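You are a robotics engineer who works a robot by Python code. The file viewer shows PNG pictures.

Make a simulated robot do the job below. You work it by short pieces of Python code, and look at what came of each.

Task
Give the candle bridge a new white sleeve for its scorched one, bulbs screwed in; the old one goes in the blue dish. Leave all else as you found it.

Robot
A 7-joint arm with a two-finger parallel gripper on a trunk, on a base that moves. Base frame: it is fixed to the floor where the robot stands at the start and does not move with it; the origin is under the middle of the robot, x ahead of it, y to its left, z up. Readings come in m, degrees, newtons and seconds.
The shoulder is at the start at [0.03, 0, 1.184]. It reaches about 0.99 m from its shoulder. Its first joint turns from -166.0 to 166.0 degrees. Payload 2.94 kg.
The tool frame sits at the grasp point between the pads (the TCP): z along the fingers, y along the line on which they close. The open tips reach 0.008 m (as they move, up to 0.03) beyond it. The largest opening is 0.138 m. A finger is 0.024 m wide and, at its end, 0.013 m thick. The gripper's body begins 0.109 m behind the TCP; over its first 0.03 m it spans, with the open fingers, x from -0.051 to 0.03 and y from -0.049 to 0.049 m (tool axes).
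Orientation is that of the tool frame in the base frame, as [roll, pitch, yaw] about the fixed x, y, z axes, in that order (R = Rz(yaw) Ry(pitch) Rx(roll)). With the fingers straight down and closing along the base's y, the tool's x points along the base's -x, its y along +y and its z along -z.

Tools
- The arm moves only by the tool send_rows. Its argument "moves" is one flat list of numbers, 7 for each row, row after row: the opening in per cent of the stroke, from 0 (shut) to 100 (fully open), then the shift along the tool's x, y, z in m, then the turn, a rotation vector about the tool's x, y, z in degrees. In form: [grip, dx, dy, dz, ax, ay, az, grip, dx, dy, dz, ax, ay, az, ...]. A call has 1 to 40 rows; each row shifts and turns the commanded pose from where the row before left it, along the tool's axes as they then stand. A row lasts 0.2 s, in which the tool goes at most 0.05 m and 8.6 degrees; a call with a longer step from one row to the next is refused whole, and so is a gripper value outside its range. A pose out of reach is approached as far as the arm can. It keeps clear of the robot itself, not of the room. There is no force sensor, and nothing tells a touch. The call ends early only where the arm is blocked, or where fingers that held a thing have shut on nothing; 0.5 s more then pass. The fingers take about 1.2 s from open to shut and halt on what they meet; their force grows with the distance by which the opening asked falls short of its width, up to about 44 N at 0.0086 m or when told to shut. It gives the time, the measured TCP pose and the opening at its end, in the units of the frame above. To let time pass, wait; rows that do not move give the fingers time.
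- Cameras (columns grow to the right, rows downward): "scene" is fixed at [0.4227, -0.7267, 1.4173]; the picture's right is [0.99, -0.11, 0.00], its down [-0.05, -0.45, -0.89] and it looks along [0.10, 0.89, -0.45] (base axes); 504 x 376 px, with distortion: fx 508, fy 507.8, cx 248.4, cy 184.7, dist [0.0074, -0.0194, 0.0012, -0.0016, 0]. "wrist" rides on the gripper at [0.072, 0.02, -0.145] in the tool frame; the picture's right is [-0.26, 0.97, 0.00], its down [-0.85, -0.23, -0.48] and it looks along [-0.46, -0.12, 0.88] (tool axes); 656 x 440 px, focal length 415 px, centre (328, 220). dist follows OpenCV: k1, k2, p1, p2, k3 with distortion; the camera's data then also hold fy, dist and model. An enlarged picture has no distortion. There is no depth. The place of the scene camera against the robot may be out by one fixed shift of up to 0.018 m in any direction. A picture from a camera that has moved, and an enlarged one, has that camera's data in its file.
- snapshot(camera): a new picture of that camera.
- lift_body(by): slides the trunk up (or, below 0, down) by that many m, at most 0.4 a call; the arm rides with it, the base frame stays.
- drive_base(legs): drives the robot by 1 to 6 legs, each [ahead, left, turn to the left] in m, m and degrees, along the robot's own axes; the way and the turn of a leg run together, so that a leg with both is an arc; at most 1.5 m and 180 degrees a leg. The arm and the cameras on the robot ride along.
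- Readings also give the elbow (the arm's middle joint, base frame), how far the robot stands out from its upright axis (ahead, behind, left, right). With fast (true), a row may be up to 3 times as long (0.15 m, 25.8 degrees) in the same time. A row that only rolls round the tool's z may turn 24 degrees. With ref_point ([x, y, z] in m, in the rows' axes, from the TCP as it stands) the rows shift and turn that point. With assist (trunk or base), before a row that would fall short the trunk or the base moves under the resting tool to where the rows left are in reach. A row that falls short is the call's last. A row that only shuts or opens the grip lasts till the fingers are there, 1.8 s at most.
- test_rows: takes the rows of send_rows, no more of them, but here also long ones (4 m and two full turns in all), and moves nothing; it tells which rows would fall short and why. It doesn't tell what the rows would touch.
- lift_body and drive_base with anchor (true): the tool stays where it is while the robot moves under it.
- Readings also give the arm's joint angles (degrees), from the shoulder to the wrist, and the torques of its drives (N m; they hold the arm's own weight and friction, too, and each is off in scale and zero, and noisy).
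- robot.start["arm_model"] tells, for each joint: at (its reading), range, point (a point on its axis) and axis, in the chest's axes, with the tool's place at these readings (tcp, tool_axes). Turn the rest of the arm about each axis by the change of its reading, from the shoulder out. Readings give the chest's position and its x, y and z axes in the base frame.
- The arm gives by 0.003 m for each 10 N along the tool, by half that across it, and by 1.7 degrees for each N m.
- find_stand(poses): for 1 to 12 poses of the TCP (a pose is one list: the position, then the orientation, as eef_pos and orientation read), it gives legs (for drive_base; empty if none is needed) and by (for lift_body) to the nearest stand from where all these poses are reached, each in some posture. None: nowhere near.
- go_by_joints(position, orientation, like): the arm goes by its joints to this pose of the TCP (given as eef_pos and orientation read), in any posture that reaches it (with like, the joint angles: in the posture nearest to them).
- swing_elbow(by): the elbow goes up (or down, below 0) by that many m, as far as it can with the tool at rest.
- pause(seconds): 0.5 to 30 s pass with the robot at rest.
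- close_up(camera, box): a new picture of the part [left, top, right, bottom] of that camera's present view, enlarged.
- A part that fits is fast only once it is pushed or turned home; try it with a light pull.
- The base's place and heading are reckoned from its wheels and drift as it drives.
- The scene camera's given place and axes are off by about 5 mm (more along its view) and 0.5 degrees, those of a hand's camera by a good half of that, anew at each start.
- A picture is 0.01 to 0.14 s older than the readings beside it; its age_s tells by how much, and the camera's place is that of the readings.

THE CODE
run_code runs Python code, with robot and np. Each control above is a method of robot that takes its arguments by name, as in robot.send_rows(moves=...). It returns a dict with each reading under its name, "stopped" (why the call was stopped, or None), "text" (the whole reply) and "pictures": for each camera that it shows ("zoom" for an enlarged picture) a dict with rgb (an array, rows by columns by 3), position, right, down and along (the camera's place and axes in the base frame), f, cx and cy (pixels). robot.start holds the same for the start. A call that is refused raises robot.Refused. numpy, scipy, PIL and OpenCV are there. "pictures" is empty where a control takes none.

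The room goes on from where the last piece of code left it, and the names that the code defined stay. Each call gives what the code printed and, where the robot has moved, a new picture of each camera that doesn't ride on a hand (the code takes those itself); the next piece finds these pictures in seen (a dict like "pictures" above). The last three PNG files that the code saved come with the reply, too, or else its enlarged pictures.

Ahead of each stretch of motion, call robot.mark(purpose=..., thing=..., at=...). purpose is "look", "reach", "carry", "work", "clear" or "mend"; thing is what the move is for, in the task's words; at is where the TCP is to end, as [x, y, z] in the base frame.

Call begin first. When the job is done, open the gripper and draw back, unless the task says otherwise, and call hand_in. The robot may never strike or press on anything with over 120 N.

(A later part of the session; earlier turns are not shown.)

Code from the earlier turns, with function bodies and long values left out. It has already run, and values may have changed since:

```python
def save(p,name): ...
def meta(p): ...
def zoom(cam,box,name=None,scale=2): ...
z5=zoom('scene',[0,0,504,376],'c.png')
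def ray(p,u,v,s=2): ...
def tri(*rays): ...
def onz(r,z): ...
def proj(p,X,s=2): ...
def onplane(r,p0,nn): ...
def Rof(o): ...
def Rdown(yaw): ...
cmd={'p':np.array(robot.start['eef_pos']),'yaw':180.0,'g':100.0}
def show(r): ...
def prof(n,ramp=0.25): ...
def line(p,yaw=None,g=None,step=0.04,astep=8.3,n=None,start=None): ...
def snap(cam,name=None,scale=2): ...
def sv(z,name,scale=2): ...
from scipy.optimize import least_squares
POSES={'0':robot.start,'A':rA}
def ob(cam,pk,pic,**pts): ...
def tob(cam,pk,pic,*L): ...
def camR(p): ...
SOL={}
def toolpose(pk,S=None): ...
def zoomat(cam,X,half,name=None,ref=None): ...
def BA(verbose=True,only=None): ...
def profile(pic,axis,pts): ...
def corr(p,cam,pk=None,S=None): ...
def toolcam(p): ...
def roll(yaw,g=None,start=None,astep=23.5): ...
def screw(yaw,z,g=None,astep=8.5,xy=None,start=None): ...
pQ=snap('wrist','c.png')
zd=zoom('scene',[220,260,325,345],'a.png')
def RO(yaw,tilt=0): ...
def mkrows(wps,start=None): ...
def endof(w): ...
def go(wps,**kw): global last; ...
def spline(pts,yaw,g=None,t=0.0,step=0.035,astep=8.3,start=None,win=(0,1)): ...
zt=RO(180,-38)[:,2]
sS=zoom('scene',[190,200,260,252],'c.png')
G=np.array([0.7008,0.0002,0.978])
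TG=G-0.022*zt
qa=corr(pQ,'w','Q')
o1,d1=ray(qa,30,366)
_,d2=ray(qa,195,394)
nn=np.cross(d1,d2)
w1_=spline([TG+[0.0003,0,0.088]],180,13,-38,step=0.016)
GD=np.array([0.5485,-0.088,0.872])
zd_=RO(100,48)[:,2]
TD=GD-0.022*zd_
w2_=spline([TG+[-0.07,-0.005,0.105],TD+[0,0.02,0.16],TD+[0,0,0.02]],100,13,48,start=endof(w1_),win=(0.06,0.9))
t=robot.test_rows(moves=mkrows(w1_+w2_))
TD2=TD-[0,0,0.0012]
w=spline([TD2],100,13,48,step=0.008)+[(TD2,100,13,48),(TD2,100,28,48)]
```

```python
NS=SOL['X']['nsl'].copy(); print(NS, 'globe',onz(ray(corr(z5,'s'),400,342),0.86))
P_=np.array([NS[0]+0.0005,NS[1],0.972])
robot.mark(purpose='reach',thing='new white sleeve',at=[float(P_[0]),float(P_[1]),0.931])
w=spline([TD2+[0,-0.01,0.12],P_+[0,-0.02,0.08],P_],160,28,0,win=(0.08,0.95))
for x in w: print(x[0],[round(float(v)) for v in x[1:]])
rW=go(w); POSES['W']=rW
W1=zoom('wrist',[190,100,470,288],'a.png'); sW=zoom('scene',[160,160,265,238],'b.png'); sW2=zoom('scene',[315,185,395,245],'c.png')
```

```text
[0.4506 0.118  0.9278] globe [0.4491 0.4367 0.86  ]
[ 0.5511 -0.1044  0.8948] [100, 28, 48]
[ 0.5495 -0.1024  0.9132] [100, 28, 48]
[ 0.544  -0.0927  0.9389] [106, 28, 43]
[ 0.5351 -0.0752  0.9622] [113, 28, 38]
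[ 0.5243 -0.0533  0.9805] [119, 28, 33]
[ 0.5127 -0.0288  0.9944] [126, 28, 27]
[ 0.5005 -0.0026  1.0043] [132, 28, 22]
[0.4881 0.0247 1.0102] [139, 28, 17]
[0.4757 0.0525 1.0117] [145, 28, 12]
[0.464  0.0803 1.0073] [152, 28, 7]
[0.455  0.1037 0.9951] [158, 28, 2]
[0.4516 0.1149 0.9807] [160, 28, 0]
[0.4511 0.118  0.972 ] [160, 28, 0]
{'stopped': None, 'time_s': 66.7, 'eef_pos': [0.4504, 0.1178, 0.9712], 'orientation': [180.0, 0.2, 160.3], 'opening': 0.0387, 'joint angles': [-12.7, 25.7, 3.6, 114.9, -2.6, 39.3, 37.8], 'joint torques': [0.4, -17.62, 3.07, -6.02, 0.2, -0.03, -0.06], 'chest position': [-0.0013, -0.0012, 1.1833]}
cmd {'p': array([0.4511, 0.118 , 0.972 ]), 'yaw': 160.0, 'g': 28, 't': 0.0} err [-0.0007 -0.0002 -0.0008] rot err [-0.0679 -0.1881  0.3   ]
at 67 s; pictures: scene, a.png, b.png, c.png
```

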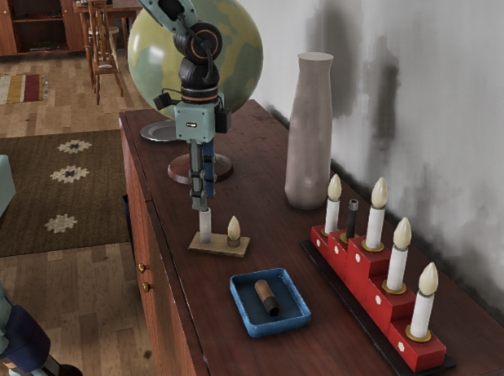

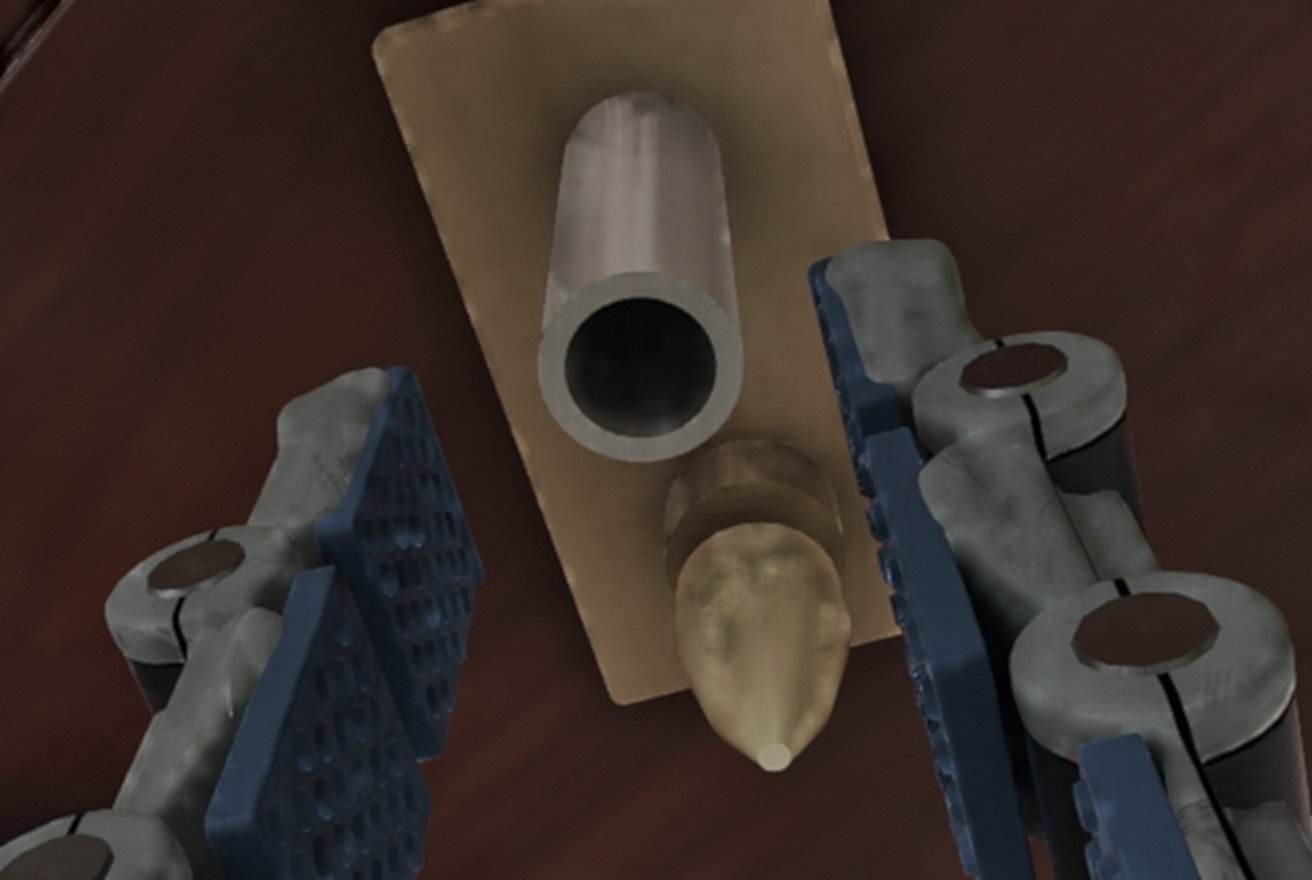

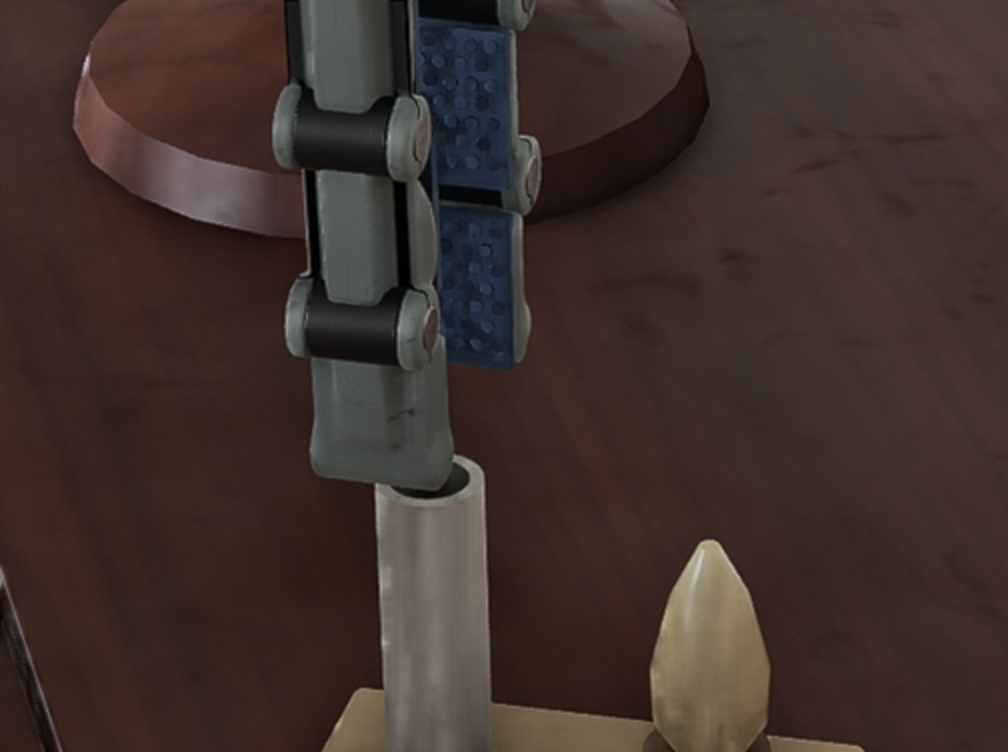

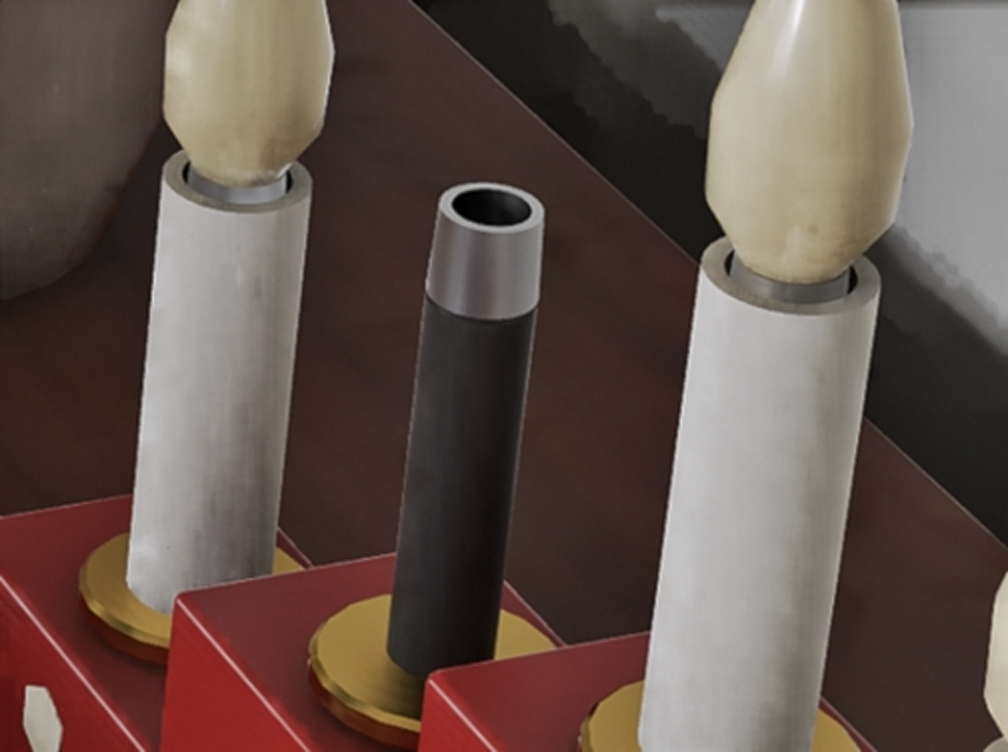

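```python
ob('w','W',W1,nsl=(641,367),tipH=(774,757))
ob('s',None,sS,tipH=(631,241),nsl=(213,141))
ob('s',None,sW2,sock=(492,208))
tob('w','W',W1,('capW',1,-1,(195,565)),('capW',1,1,(1012,366)),('midW',1,1,(1144,629)))
tob('s','W',sW,('capW',-1,-1,(431,329)),('capW',-1,1,(533,177)),('midW',-1,-1,(422,139)))
BA(False)
c,Q=toolpose('W'); X=SOL['X']; print(c,'nsl',X['nsl'],'tipH',X['tipH'],'hole',X['hole'],'d',X['nsl']-c)
profile(sW2,X['sock'],{'tL':(440,205),'tR':(545,211),'iL':(453,206),'iR':(532,210),'mL':(426,290),'mR':(539,298),'bL':(388,645),'bR':(495,652)})
d=X['nsl']-c
if np.abs(d[:2]).max()<0.003:
    TN=cmd['p']+d+[0,0,0.003]
    go(spline([TN],160,28,0,step=0.015)+[(TN,160,28,0),(TN,160,13,0)])
    X1=zoom('wrist',[190,100,470,288],'a.png'); sX=zoom('scene',[160,180,265,258],'b.png')
```

```text
res ('w', '0', 'b1tbn') [ 0.5057 -0.2656]
res ('w', 'A', 'rootA', 1, 1) [-0.0262  0.7252]
res ('s', 'A', 'tipA', -1, 1) [-0.5294 -0.1151]
cost 19.130336204591757 145
s [ 0.0142  0.005   0.0054 -0.0012  0.0034 -0.0056  0.0008] 
w [ 0.0004 -0.0034 -0.0007  0.0013 -0.0013 -0.0023 -0.0017] [0.0002 0.0005 0.0011 0.0014 0.0012 0.0014 0.0022]
pose 0 [ 0.      0.0004 -0.     -0.0001 -0.0001  0.0014]
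pose A [ 0.0001 -0.0007  0.0005  0.0011  0.0004 -0.0002]
pose B [-0.0001  0.0001 -0.0002  0.0007  0.0003 -0.0008]
pose C [ 0.0003 -0.0002 -0.001   0.0003  0.0002  0.0001]
pose P [ 0.0001  0.0006 -0.0003 -0.0003 -0.0014 -0.0006]
pose Q [-0.0007 -0.0004  0.0002  0.0004  0.0002 -0.0001]
pose S [ 0.0002 -0.0002 -0.      0.0001 -0.0001 -0.    ]
pose W [-0.0001  0.0003  0.001  -0.0001 -0.0009 -0.0003]
[0.4503 0.1181 0.9722] nsl [0.4507 0.1179 0.9276] tipH [0.5047 0.1    0.9195] hole [0.5039 0.1008 0.8715] d [ 0.0004 -0.0002 -0.0446]
tL r 0.0069 z 0.9962
tR r 0.0069 z 0.9971
iL r 0.0052 z 0.9962
iR r 0.0052 z 0.9970
mL r 0.0075 z 0.9829
mR r 0.0075 z 0.9838
bL r 0.0073 z 0.9259
bR r 0.0073 z 0.9271
{'stopped': None, 'time_s': 68.6, 'eef_pos': [0.4496, 0.1164, 0.9297], 'orientation': [180.0, 0.1, 160.3], 'opening': 0.0215, 'joint angles': [-13.0, 30.8, 3.1, 115.6, -3.0, 33.6, 38.0], 'joint torques': [0.07, -17.63, 2.7, -5.99, 0.12, 0.05, -0.04], 'chest position': [-0.0012, -0.0011, 1.1833]}
cmd {'p': array([0.4516, 0.1179, 0.9304]), 'yaw': 160, 'g': 13, 't': 0} err [-0.002  -0.0015 -0.0007] rot err [-0.034  -0.0941  0.3   ]
at 69 s; pictures: scene, a.png, b.png
```

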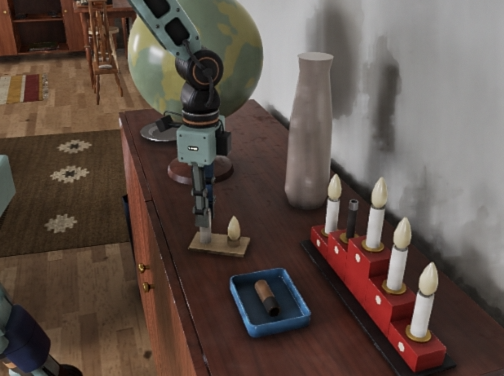

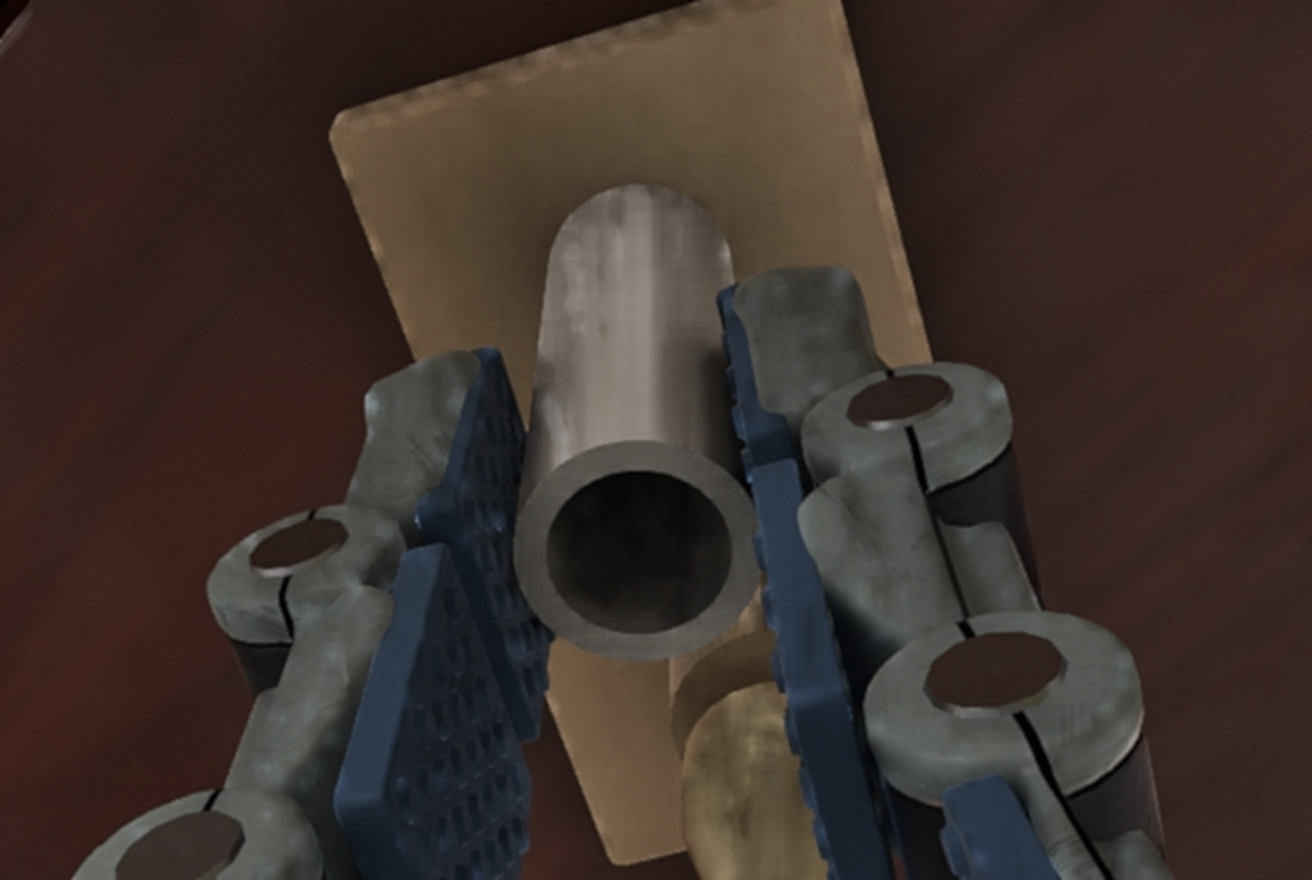

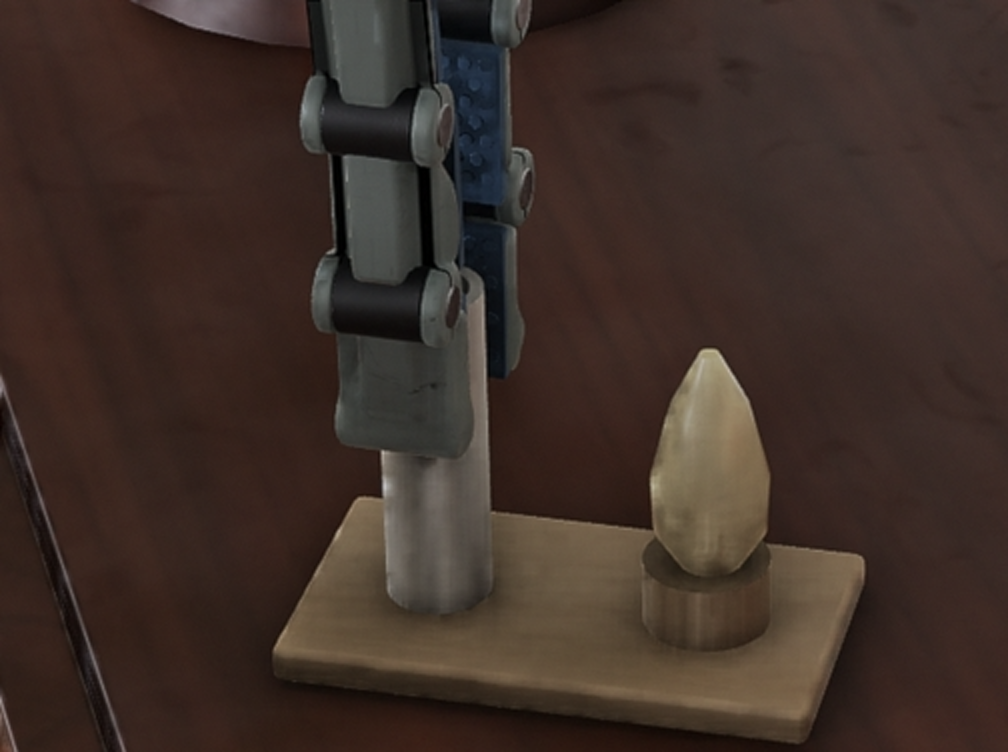

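```python
print('top in tool',onz(ray(toolcam(X1),639,552),0.0025))
robot.mark(purpose='carry',thing='new white sleeve, onto the bare stem',at=[0.700,0.000,0.999])
w=[(TN+[0,0,z],160,13,0) for z in (0.003,0.010,0.021,0.035,0.052,0.072)]
PH=np.array([0.7007,0.0003,1.105])
w2_=spline([TN+[0,0,0.17],PH+[-0.06,0.02,0.05],PH],160,13,0)
w+=w2_[1:]
for x in w: print(x[0])
rY=go(w); POSES['Y']=rY
Y1=zoom('wrist',[215,90,445,244],'a.png'); sY=zoom('scene',[300,125,420,215],'b.png'); Y2=zoom('wrist',[273,95,383,169],'c.png')
```

```text
top in tool [0.0002 0.0001 0.0025]
[0.4516 0.1179 0.9334]
[0.4516 0.1179 0.9404]
[0.4516 0.1179 0.9514]
[0.4516 0.1179 0.9654]
[0.4516 0.1179 0.9824]
[0.4516 0.1179 1.0024]
[0.4535 0.1169 0.9595]
[0.4595 0.1138 0.9877]
[0.4716 0.1076 1.0184]
[0.4887 0.0989 1.0458]
[0.51   0.0882 1.0694]
[0.5345 0.076  1.0888]
[0.5613 0.0628 1.104 ]
[0.5899 0.049  1.1149]
[0.6196 0.0349 1.1214]
[0.6501 0.0209 1.1225]
[0.6763 0.0096 1.1178]
[0.693  0.003  1.1104]
[0.7007 0.0003 1.105 ]
{'stopped': None, 'time_s': 72.8, 'eef_pos': [0.6989, 0.0002, 1.1059], 'orientation': [-180.0, -0.1, 160.2], 'opening': 0.0215, 'joint angles': [0.3, 56.2, 0.7, 35.7, -0.6, 88.0, 20.0], 'joint torques': [-0.39, -26.79, 2.38, -9.23, 0.12, 0.05, 0.05], 'chest position': [-0.0011, -0.0011, 1.1833]}
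cmd {'p': array([0.7007, 0.0003, 1.105 ]), 'yaw': 160.0, 'g': 13, 't': 0.0} err [-0.0018 -0.0001  0.0009] rot err [0.034 0.094 0.2  ]
at 73 s; pictures: scene, a.png, b.png, c.png
```

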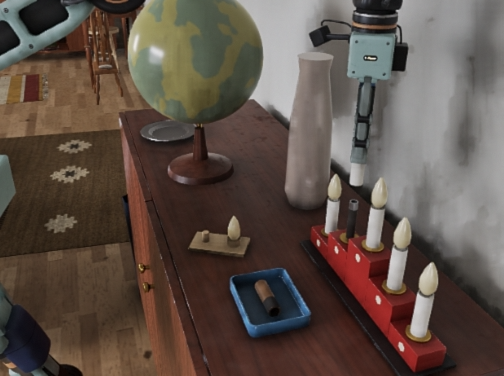

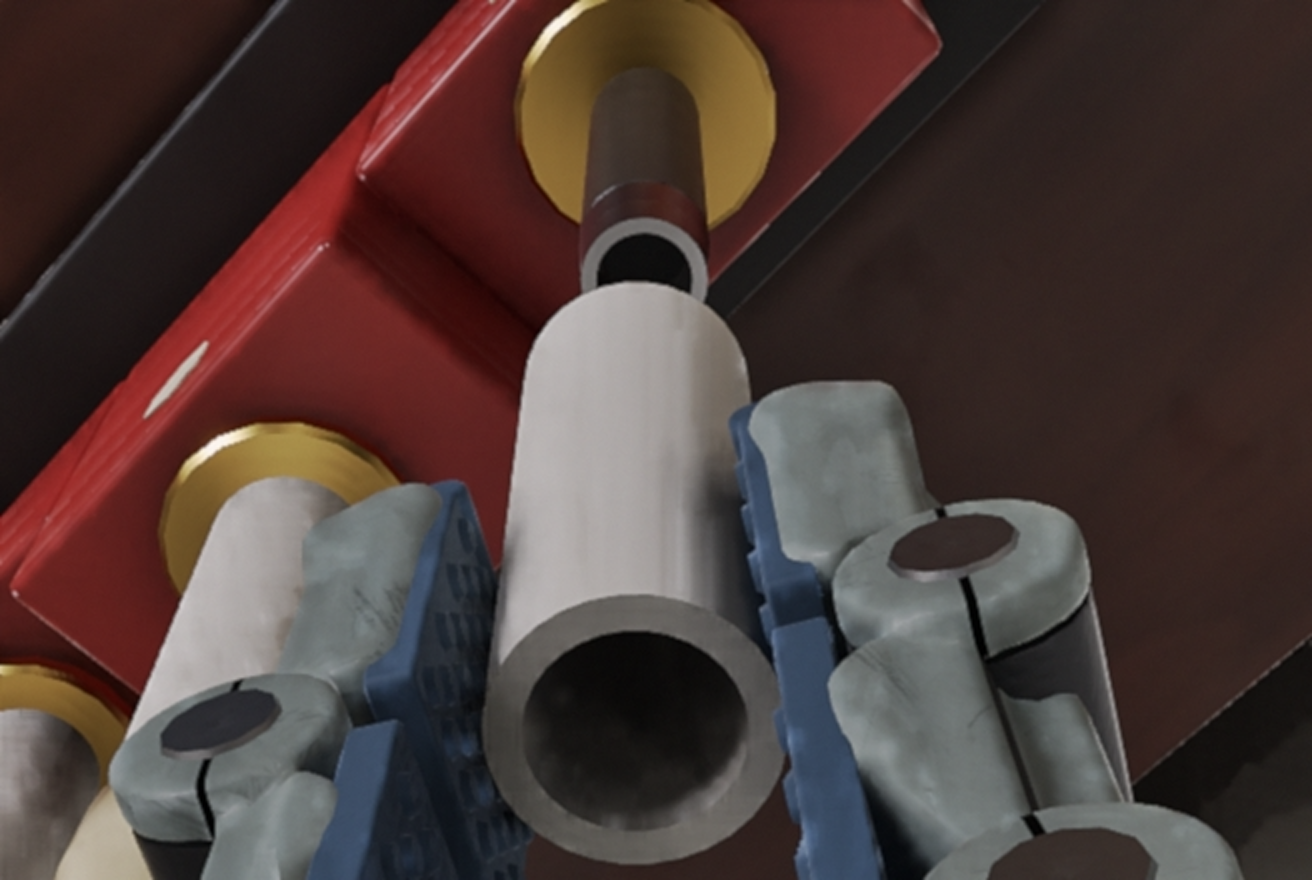

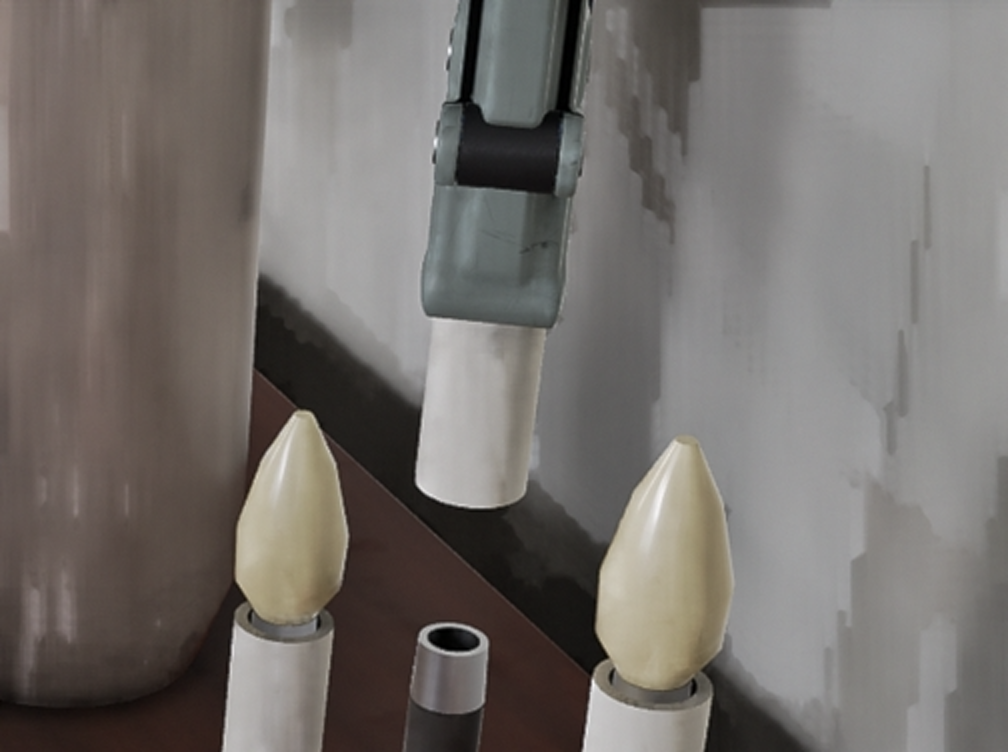

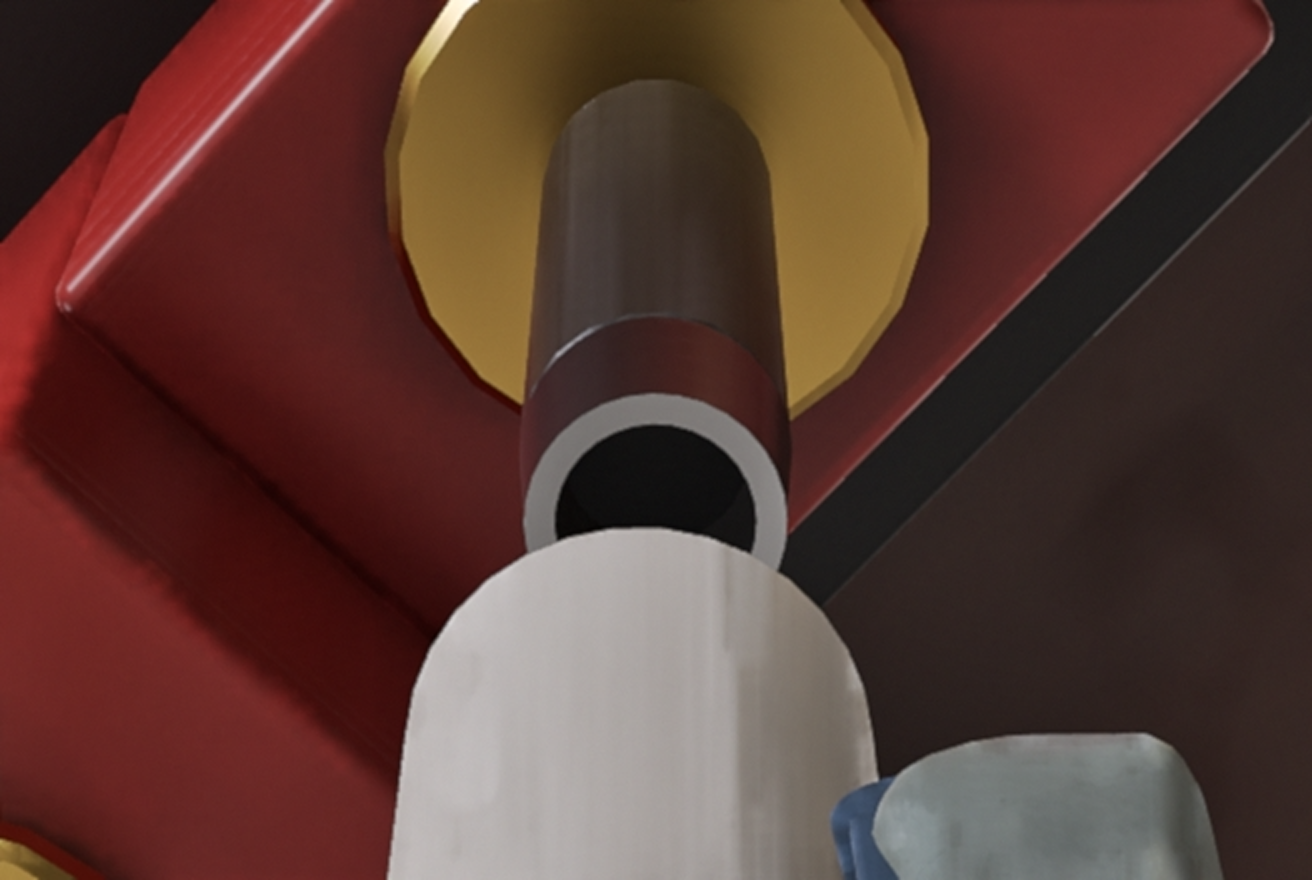

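```python
sY2=zoom('scene',[190,200,260,252],'a.png')
print('top in tool',onz(ray(toolcam(Y1),635,731),0.0025))
def fitcircle(q,pts,z,r=None):
    P=np.array([onz(ray(q,*uv),z)[:2] for uv in pts])
    f=lambda x: np.linalg.norm(P-x[:2],axis=1)-(x[2] if r is None else r)
    A=np.c_[2*P,np.ones(len(P))]; s=np.linalg.lstsq(A,(P**2).sum(1),rcond=None)[0]
    s=least_squares(f,[s[0],s[1],0.01],x_scale=0.001); return s.x,np.abs(s.fun).max()
tq=toolcam(Y2)
print('bottom in tool',fitcircle(tq,[(414,688),(435,640),(483,581),(527,553),(580,534),(643,527),(712,537),(778,570),(822,606),(862,680)],0.0722,0.0108))
print('stem top in tool',onz(ray(tq,656,522),0.109))
ob('w','Y',Y2,sock=(656,522),b4tfn=(66,305)); ob('w','Y',Y1,hex3=(177,380),b3tff=(325,246))
sY3=zoom('scene',[330,165,395,214],'b.png')
```

```text
top in tool [0.0002 0.0001 0.0025]
bottom in tool (array([ 0.0002, -0.0002,  0.01  ]), np.float64(9.964974986616769e-05))
stem top in tool [-0.0003  0.0004  0.109 ]
at 73 s; pictures: a.png, b.png
```

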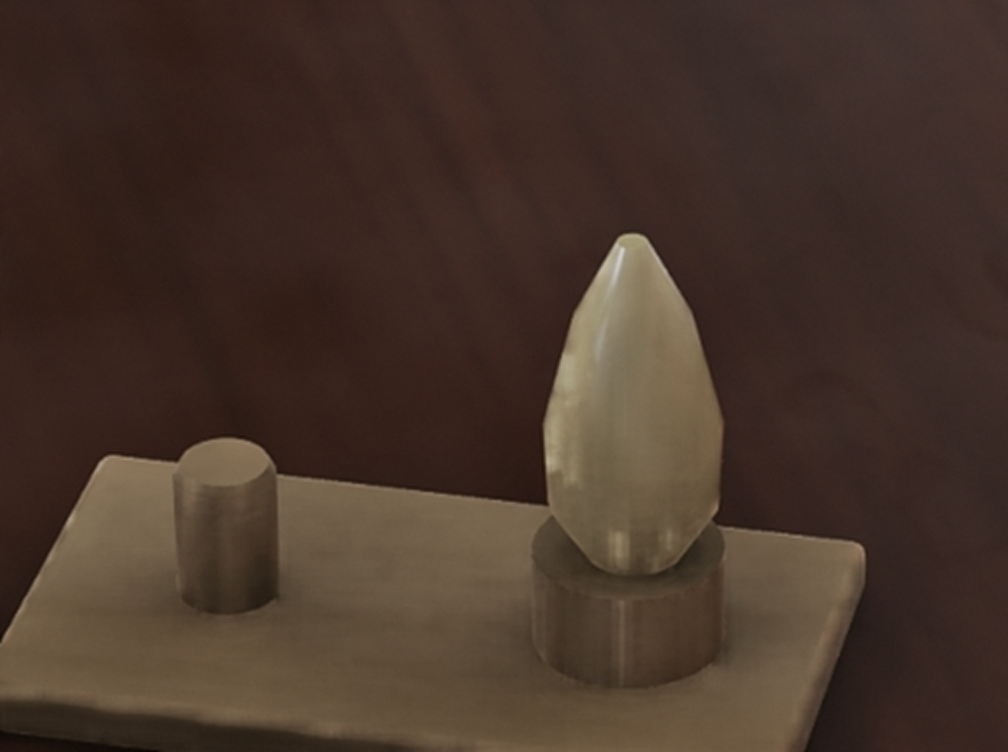

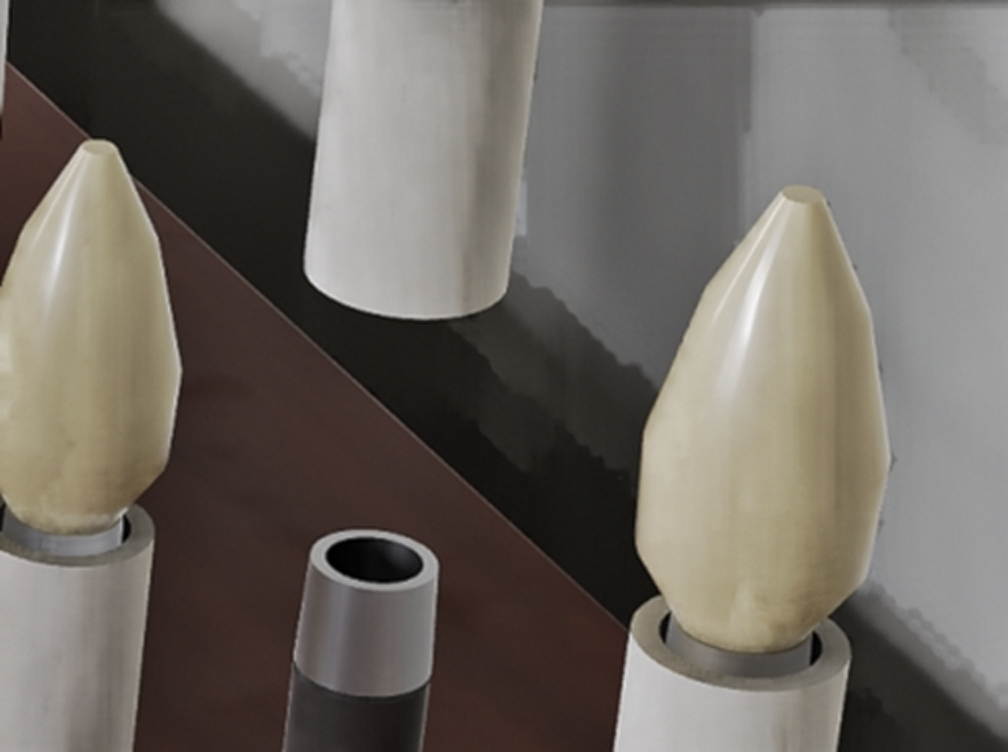

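```python
SLB=np.array([0.0002,-0.0002,0.0722])
tob('w','Y',Y2,('slb',1,1,tuple(proj(tq,SLB)))); tob('s','Y',sY3,('slb',1,1,(406,274.5))); ob('s',None,sY3,sock=(374.5,560))
BA(False)
c,Q=toolpose('Y'); X=SOL['X']; SLB=SOL['T']['slb'].copy(); b=c+Q@SLB; d=X['sock']-b; print(c,SLB,b,X['sock'],'d',d)
if np.abs(d[:2]).max()<0.003:
    P_=cmd['p']+d+[0,0,0.003]
    rZ=go(spline([P_],160,13,0,step=0.012)); POSES['Z']=rZ
    Z2=zoom('wrist',[273,95,383,169],'a.png'); sZ=zoom('scene',[330,175,395,224],'b.png')
```

```text
res ('w', '0', 'b1tbn') [ 0.5094 -0.2674]
res ('w', 'A', 'rootA', 1, 1) [-0.0352  0.7236]
res ('s', 'A', 'tipA', -1, 1) [-0.5285 -0.1048]
cost 20.146275739349544 156
s [ 0.0141  0.005   0.0053 -0.0011  0.0034 -0.0056  0.0013] 
w [ 0.0004 -0.0034 -0.0007  0.0013 -0.0012 -0.0024 -0.0017] [0.0002 0.0005 0.0011 0.0013 0.0012 0.0014 0.0021]
pose 0 [ 0.      0.0004 -0.      0.0001 -0.0001  0.0014]
pose A [ 0.     -0.0007  0.0005  0.0011  0.0005 -0.0002]
pose B [-0.0002  0.0001 -0.0002  0.0009  0.0004 -0.0009]
pose C [ 0.0002 -0.0002 -0.001   0.0003  0.0002  0.    ]
pose P [ 0.0001  0.0009 -0.0004 -0.0006 -0.0014 -0.0005]
pose Q [-0.0007 -0.0005  0.0003  0.0004  0.0002 -0.0003]
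pose S [ 0.0001  0.0001 -0.0001  0.     -0.0001  0.0001]
pose W [-0.0002  0.0003  0.001  -0.0001 -0.0009 -0.0003]
pose Y [ 0.0006 -0.0005  0.0001  0.0001 -0.0004  0.0001]
[ 0.6995 -0.0003  1.106 ] [-0.0003 -0.0004  0.0738] [ 0.6996 -0.0007  1.0322] [ 0.6999 -0.      0.9966] d [ 0.0004  0.0006 -0.0356]
{'stopped': None, 'time_s': 74.0, 'eef_pos': [0.6997, 0.0011, 1.0729], 'orientation': [-180.0, 0.0, 160.2], 'opening': 0.0215, 'joint angles': [0.2, 55.9, 0.7, 41.8, -0.6, 82.2, 20.1], 'joint torques': [-0.05, -27.0, 2.44, -9.27, 0.08, -0.08, -0.02], 'chest position': [-0.0011, -0.0011, 1.1833]}
cmd {'p': array([0.7011, 0.0009, 1.0724]), 'yaw': 160.0, 'g': 13, 't': 0.0} err [-0.0014  0.0002  0.0005] rot err [-0.   0.   0.2]
at 74 s; pictures: scene, a.png, b.png
```

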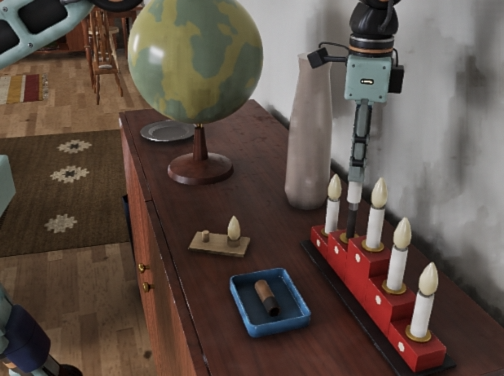

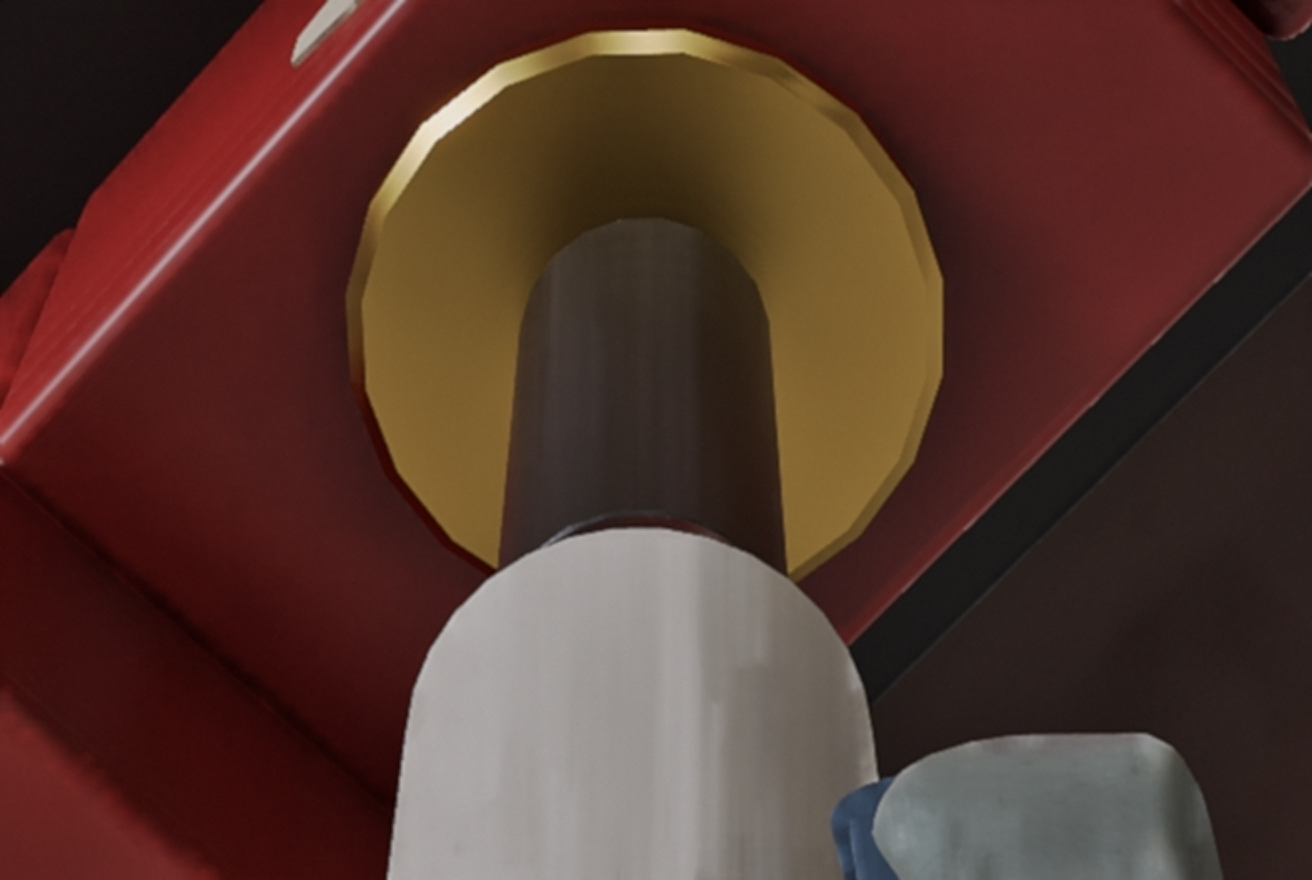

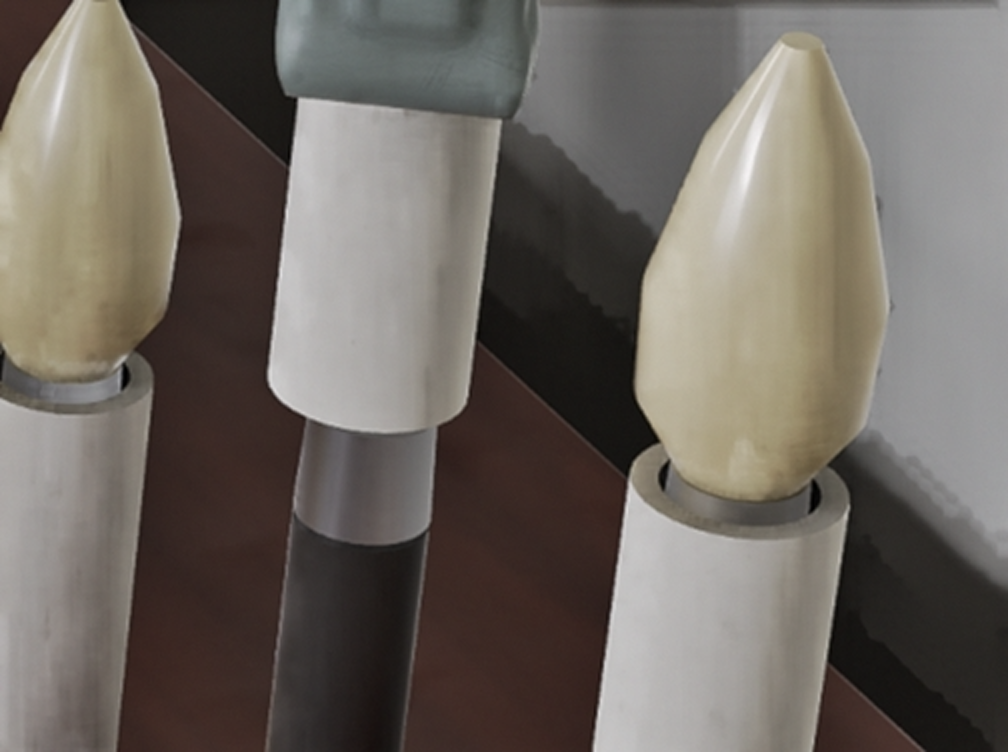

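```python
SX=cmd['p'][:2]+[0.0009,-0.0001]
robot.mark(purpose='work',thing='slide the new sleeve down the stem',at=[0.701,0.000,0.999])
r=go([(np.r_[SX,z],160,13,0) for z in (1.0715,1.070,1.068,1.066)])
Z3=zoom('wrist',[273,95,383,169],'a.png'); sZ3=zoom('scene',[330,175,395,224],'b.png')
```

```text
{'stopped': None, 'time_s': 75.1, 'eef_pos': [0.7006, 0.0011, 1.0676], 'orientation': [-180.0, 0.0, 160.2], 'opening': 0.0215, 'joint angles': [0.2, 56.4, 0.7, 41.6, -0.6, 81.9, 20.1], 'joint torques': [0.33, -26.55, 2.24, -9.27, 0.11, 0.02, -0.06], 'chest position': [-0.0012, -0.0011, 1.1833]}
cmd {'p': array([0.702 , 0.0008, 1.066 ]), 'yaw': 160, 'g': 13, 't': 0} err [-0.0014  0.0003  0.0016] rot err [-0.   0.   0.2]
at 75 s; pictures: scene, a.png, b.png
```

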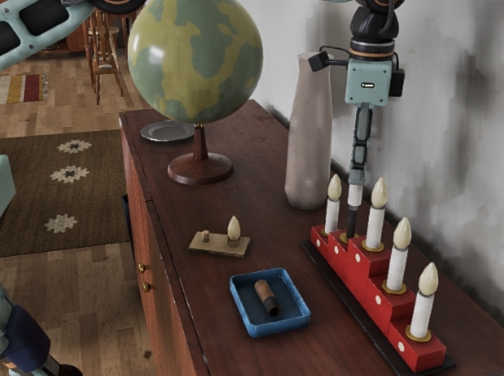

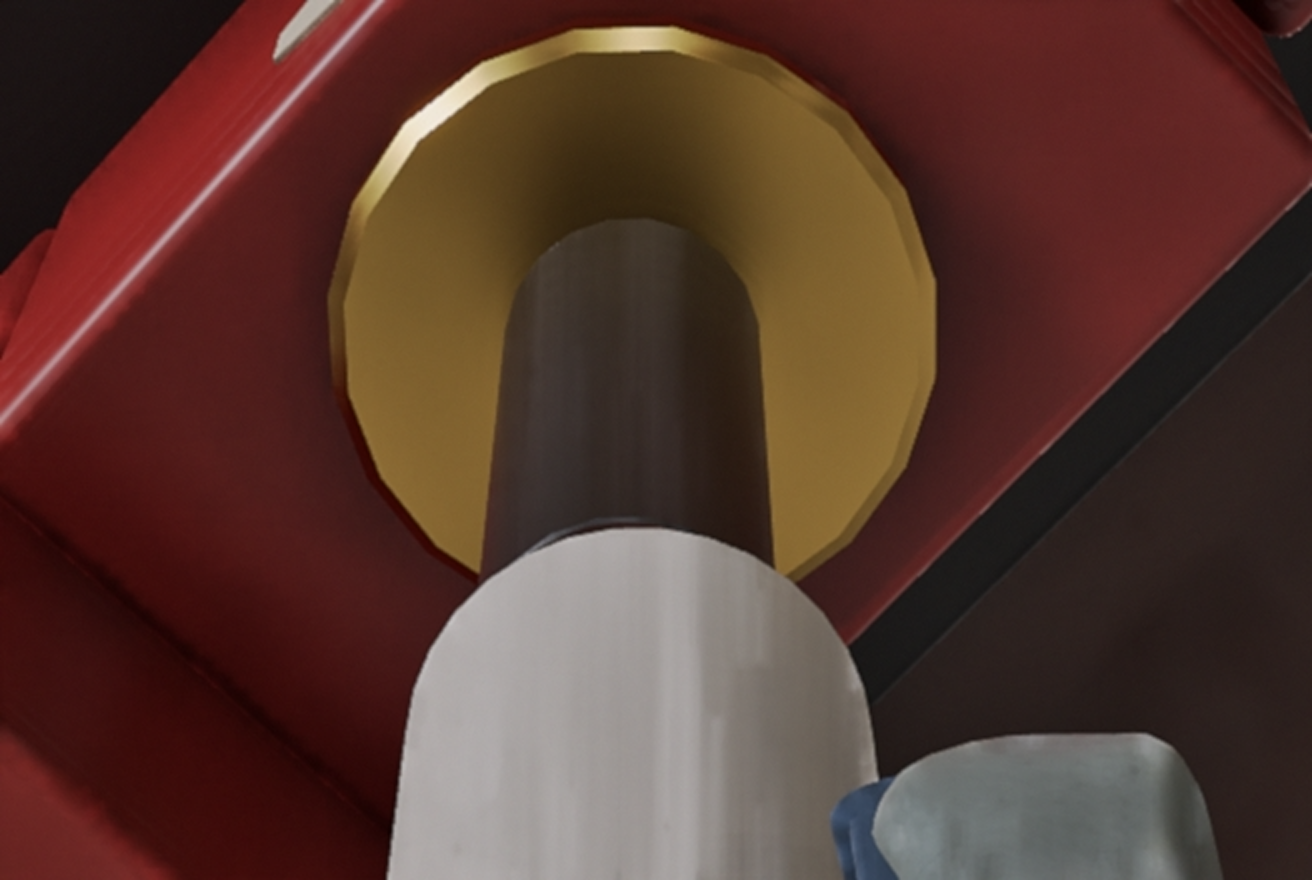

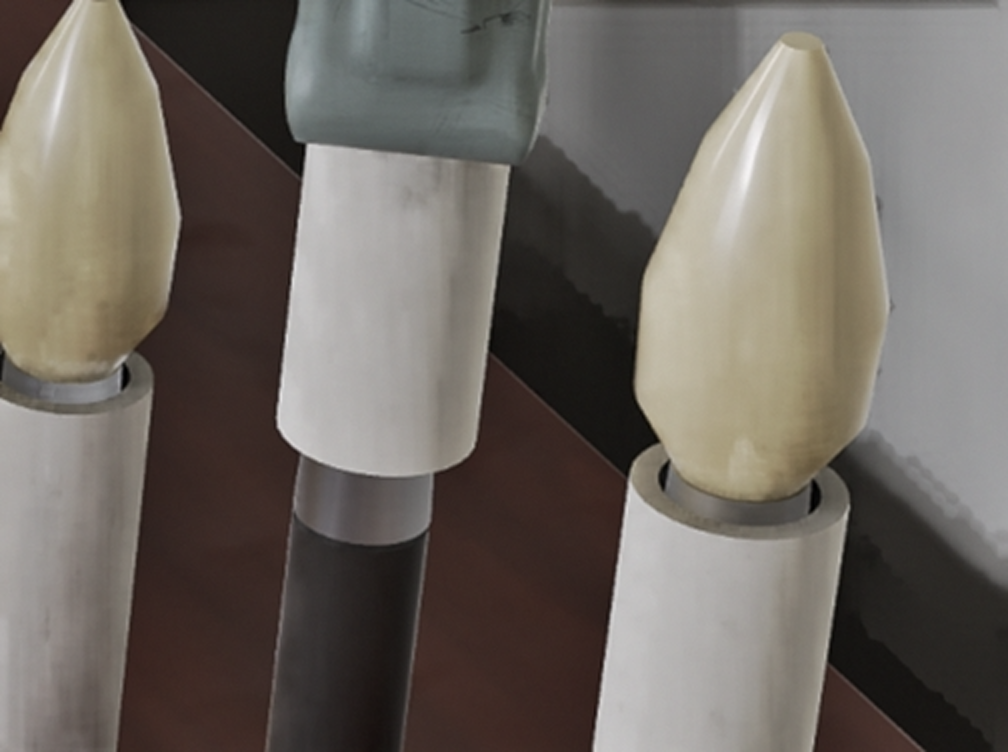

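```python
SX=cmd['p'][:2]+[-0.0006,-0.0002]
zs_=[1.063,1.059,1.054,1.048,1.040,1.031,1.022,1.014,1.007,1.002,0.999,0.9972]
r=go([(np.r_[SX,z],160,13,0) for z in zs_])
Z4=zoom('wrist',[215,90,445,244],'a.png'); sZ4=zoom('scene',[315,185,395,245],'b.png')
```

```text
{'stopped': None, 'time_s': 77.8, 'eef_pos': [0.7, 0.0001, 0.9976], 'orientation': [-180.0, 0.0, 160.2], 'opening': 0.0215, 'joint angles': [0.3, 58.7, 0.6, 48.7, -0.5, 72.6, 20.0], 'joint torques': [0.0, -27.2, 2.21, -9.18, 0.1, -0.05, 0.02], 'chest position': [-0.0012, -0.0011, 1.1833]}
cmd {'p': array([0.7014, 0.0006, 0.9972]), 'yaw': 160, 'g': 13, 't': 0} err [-0.0014 -0.0005  0.0004] rot err [-0.   0.   0.2]
at 78 s; pictures: scene, a.png, b.png
```

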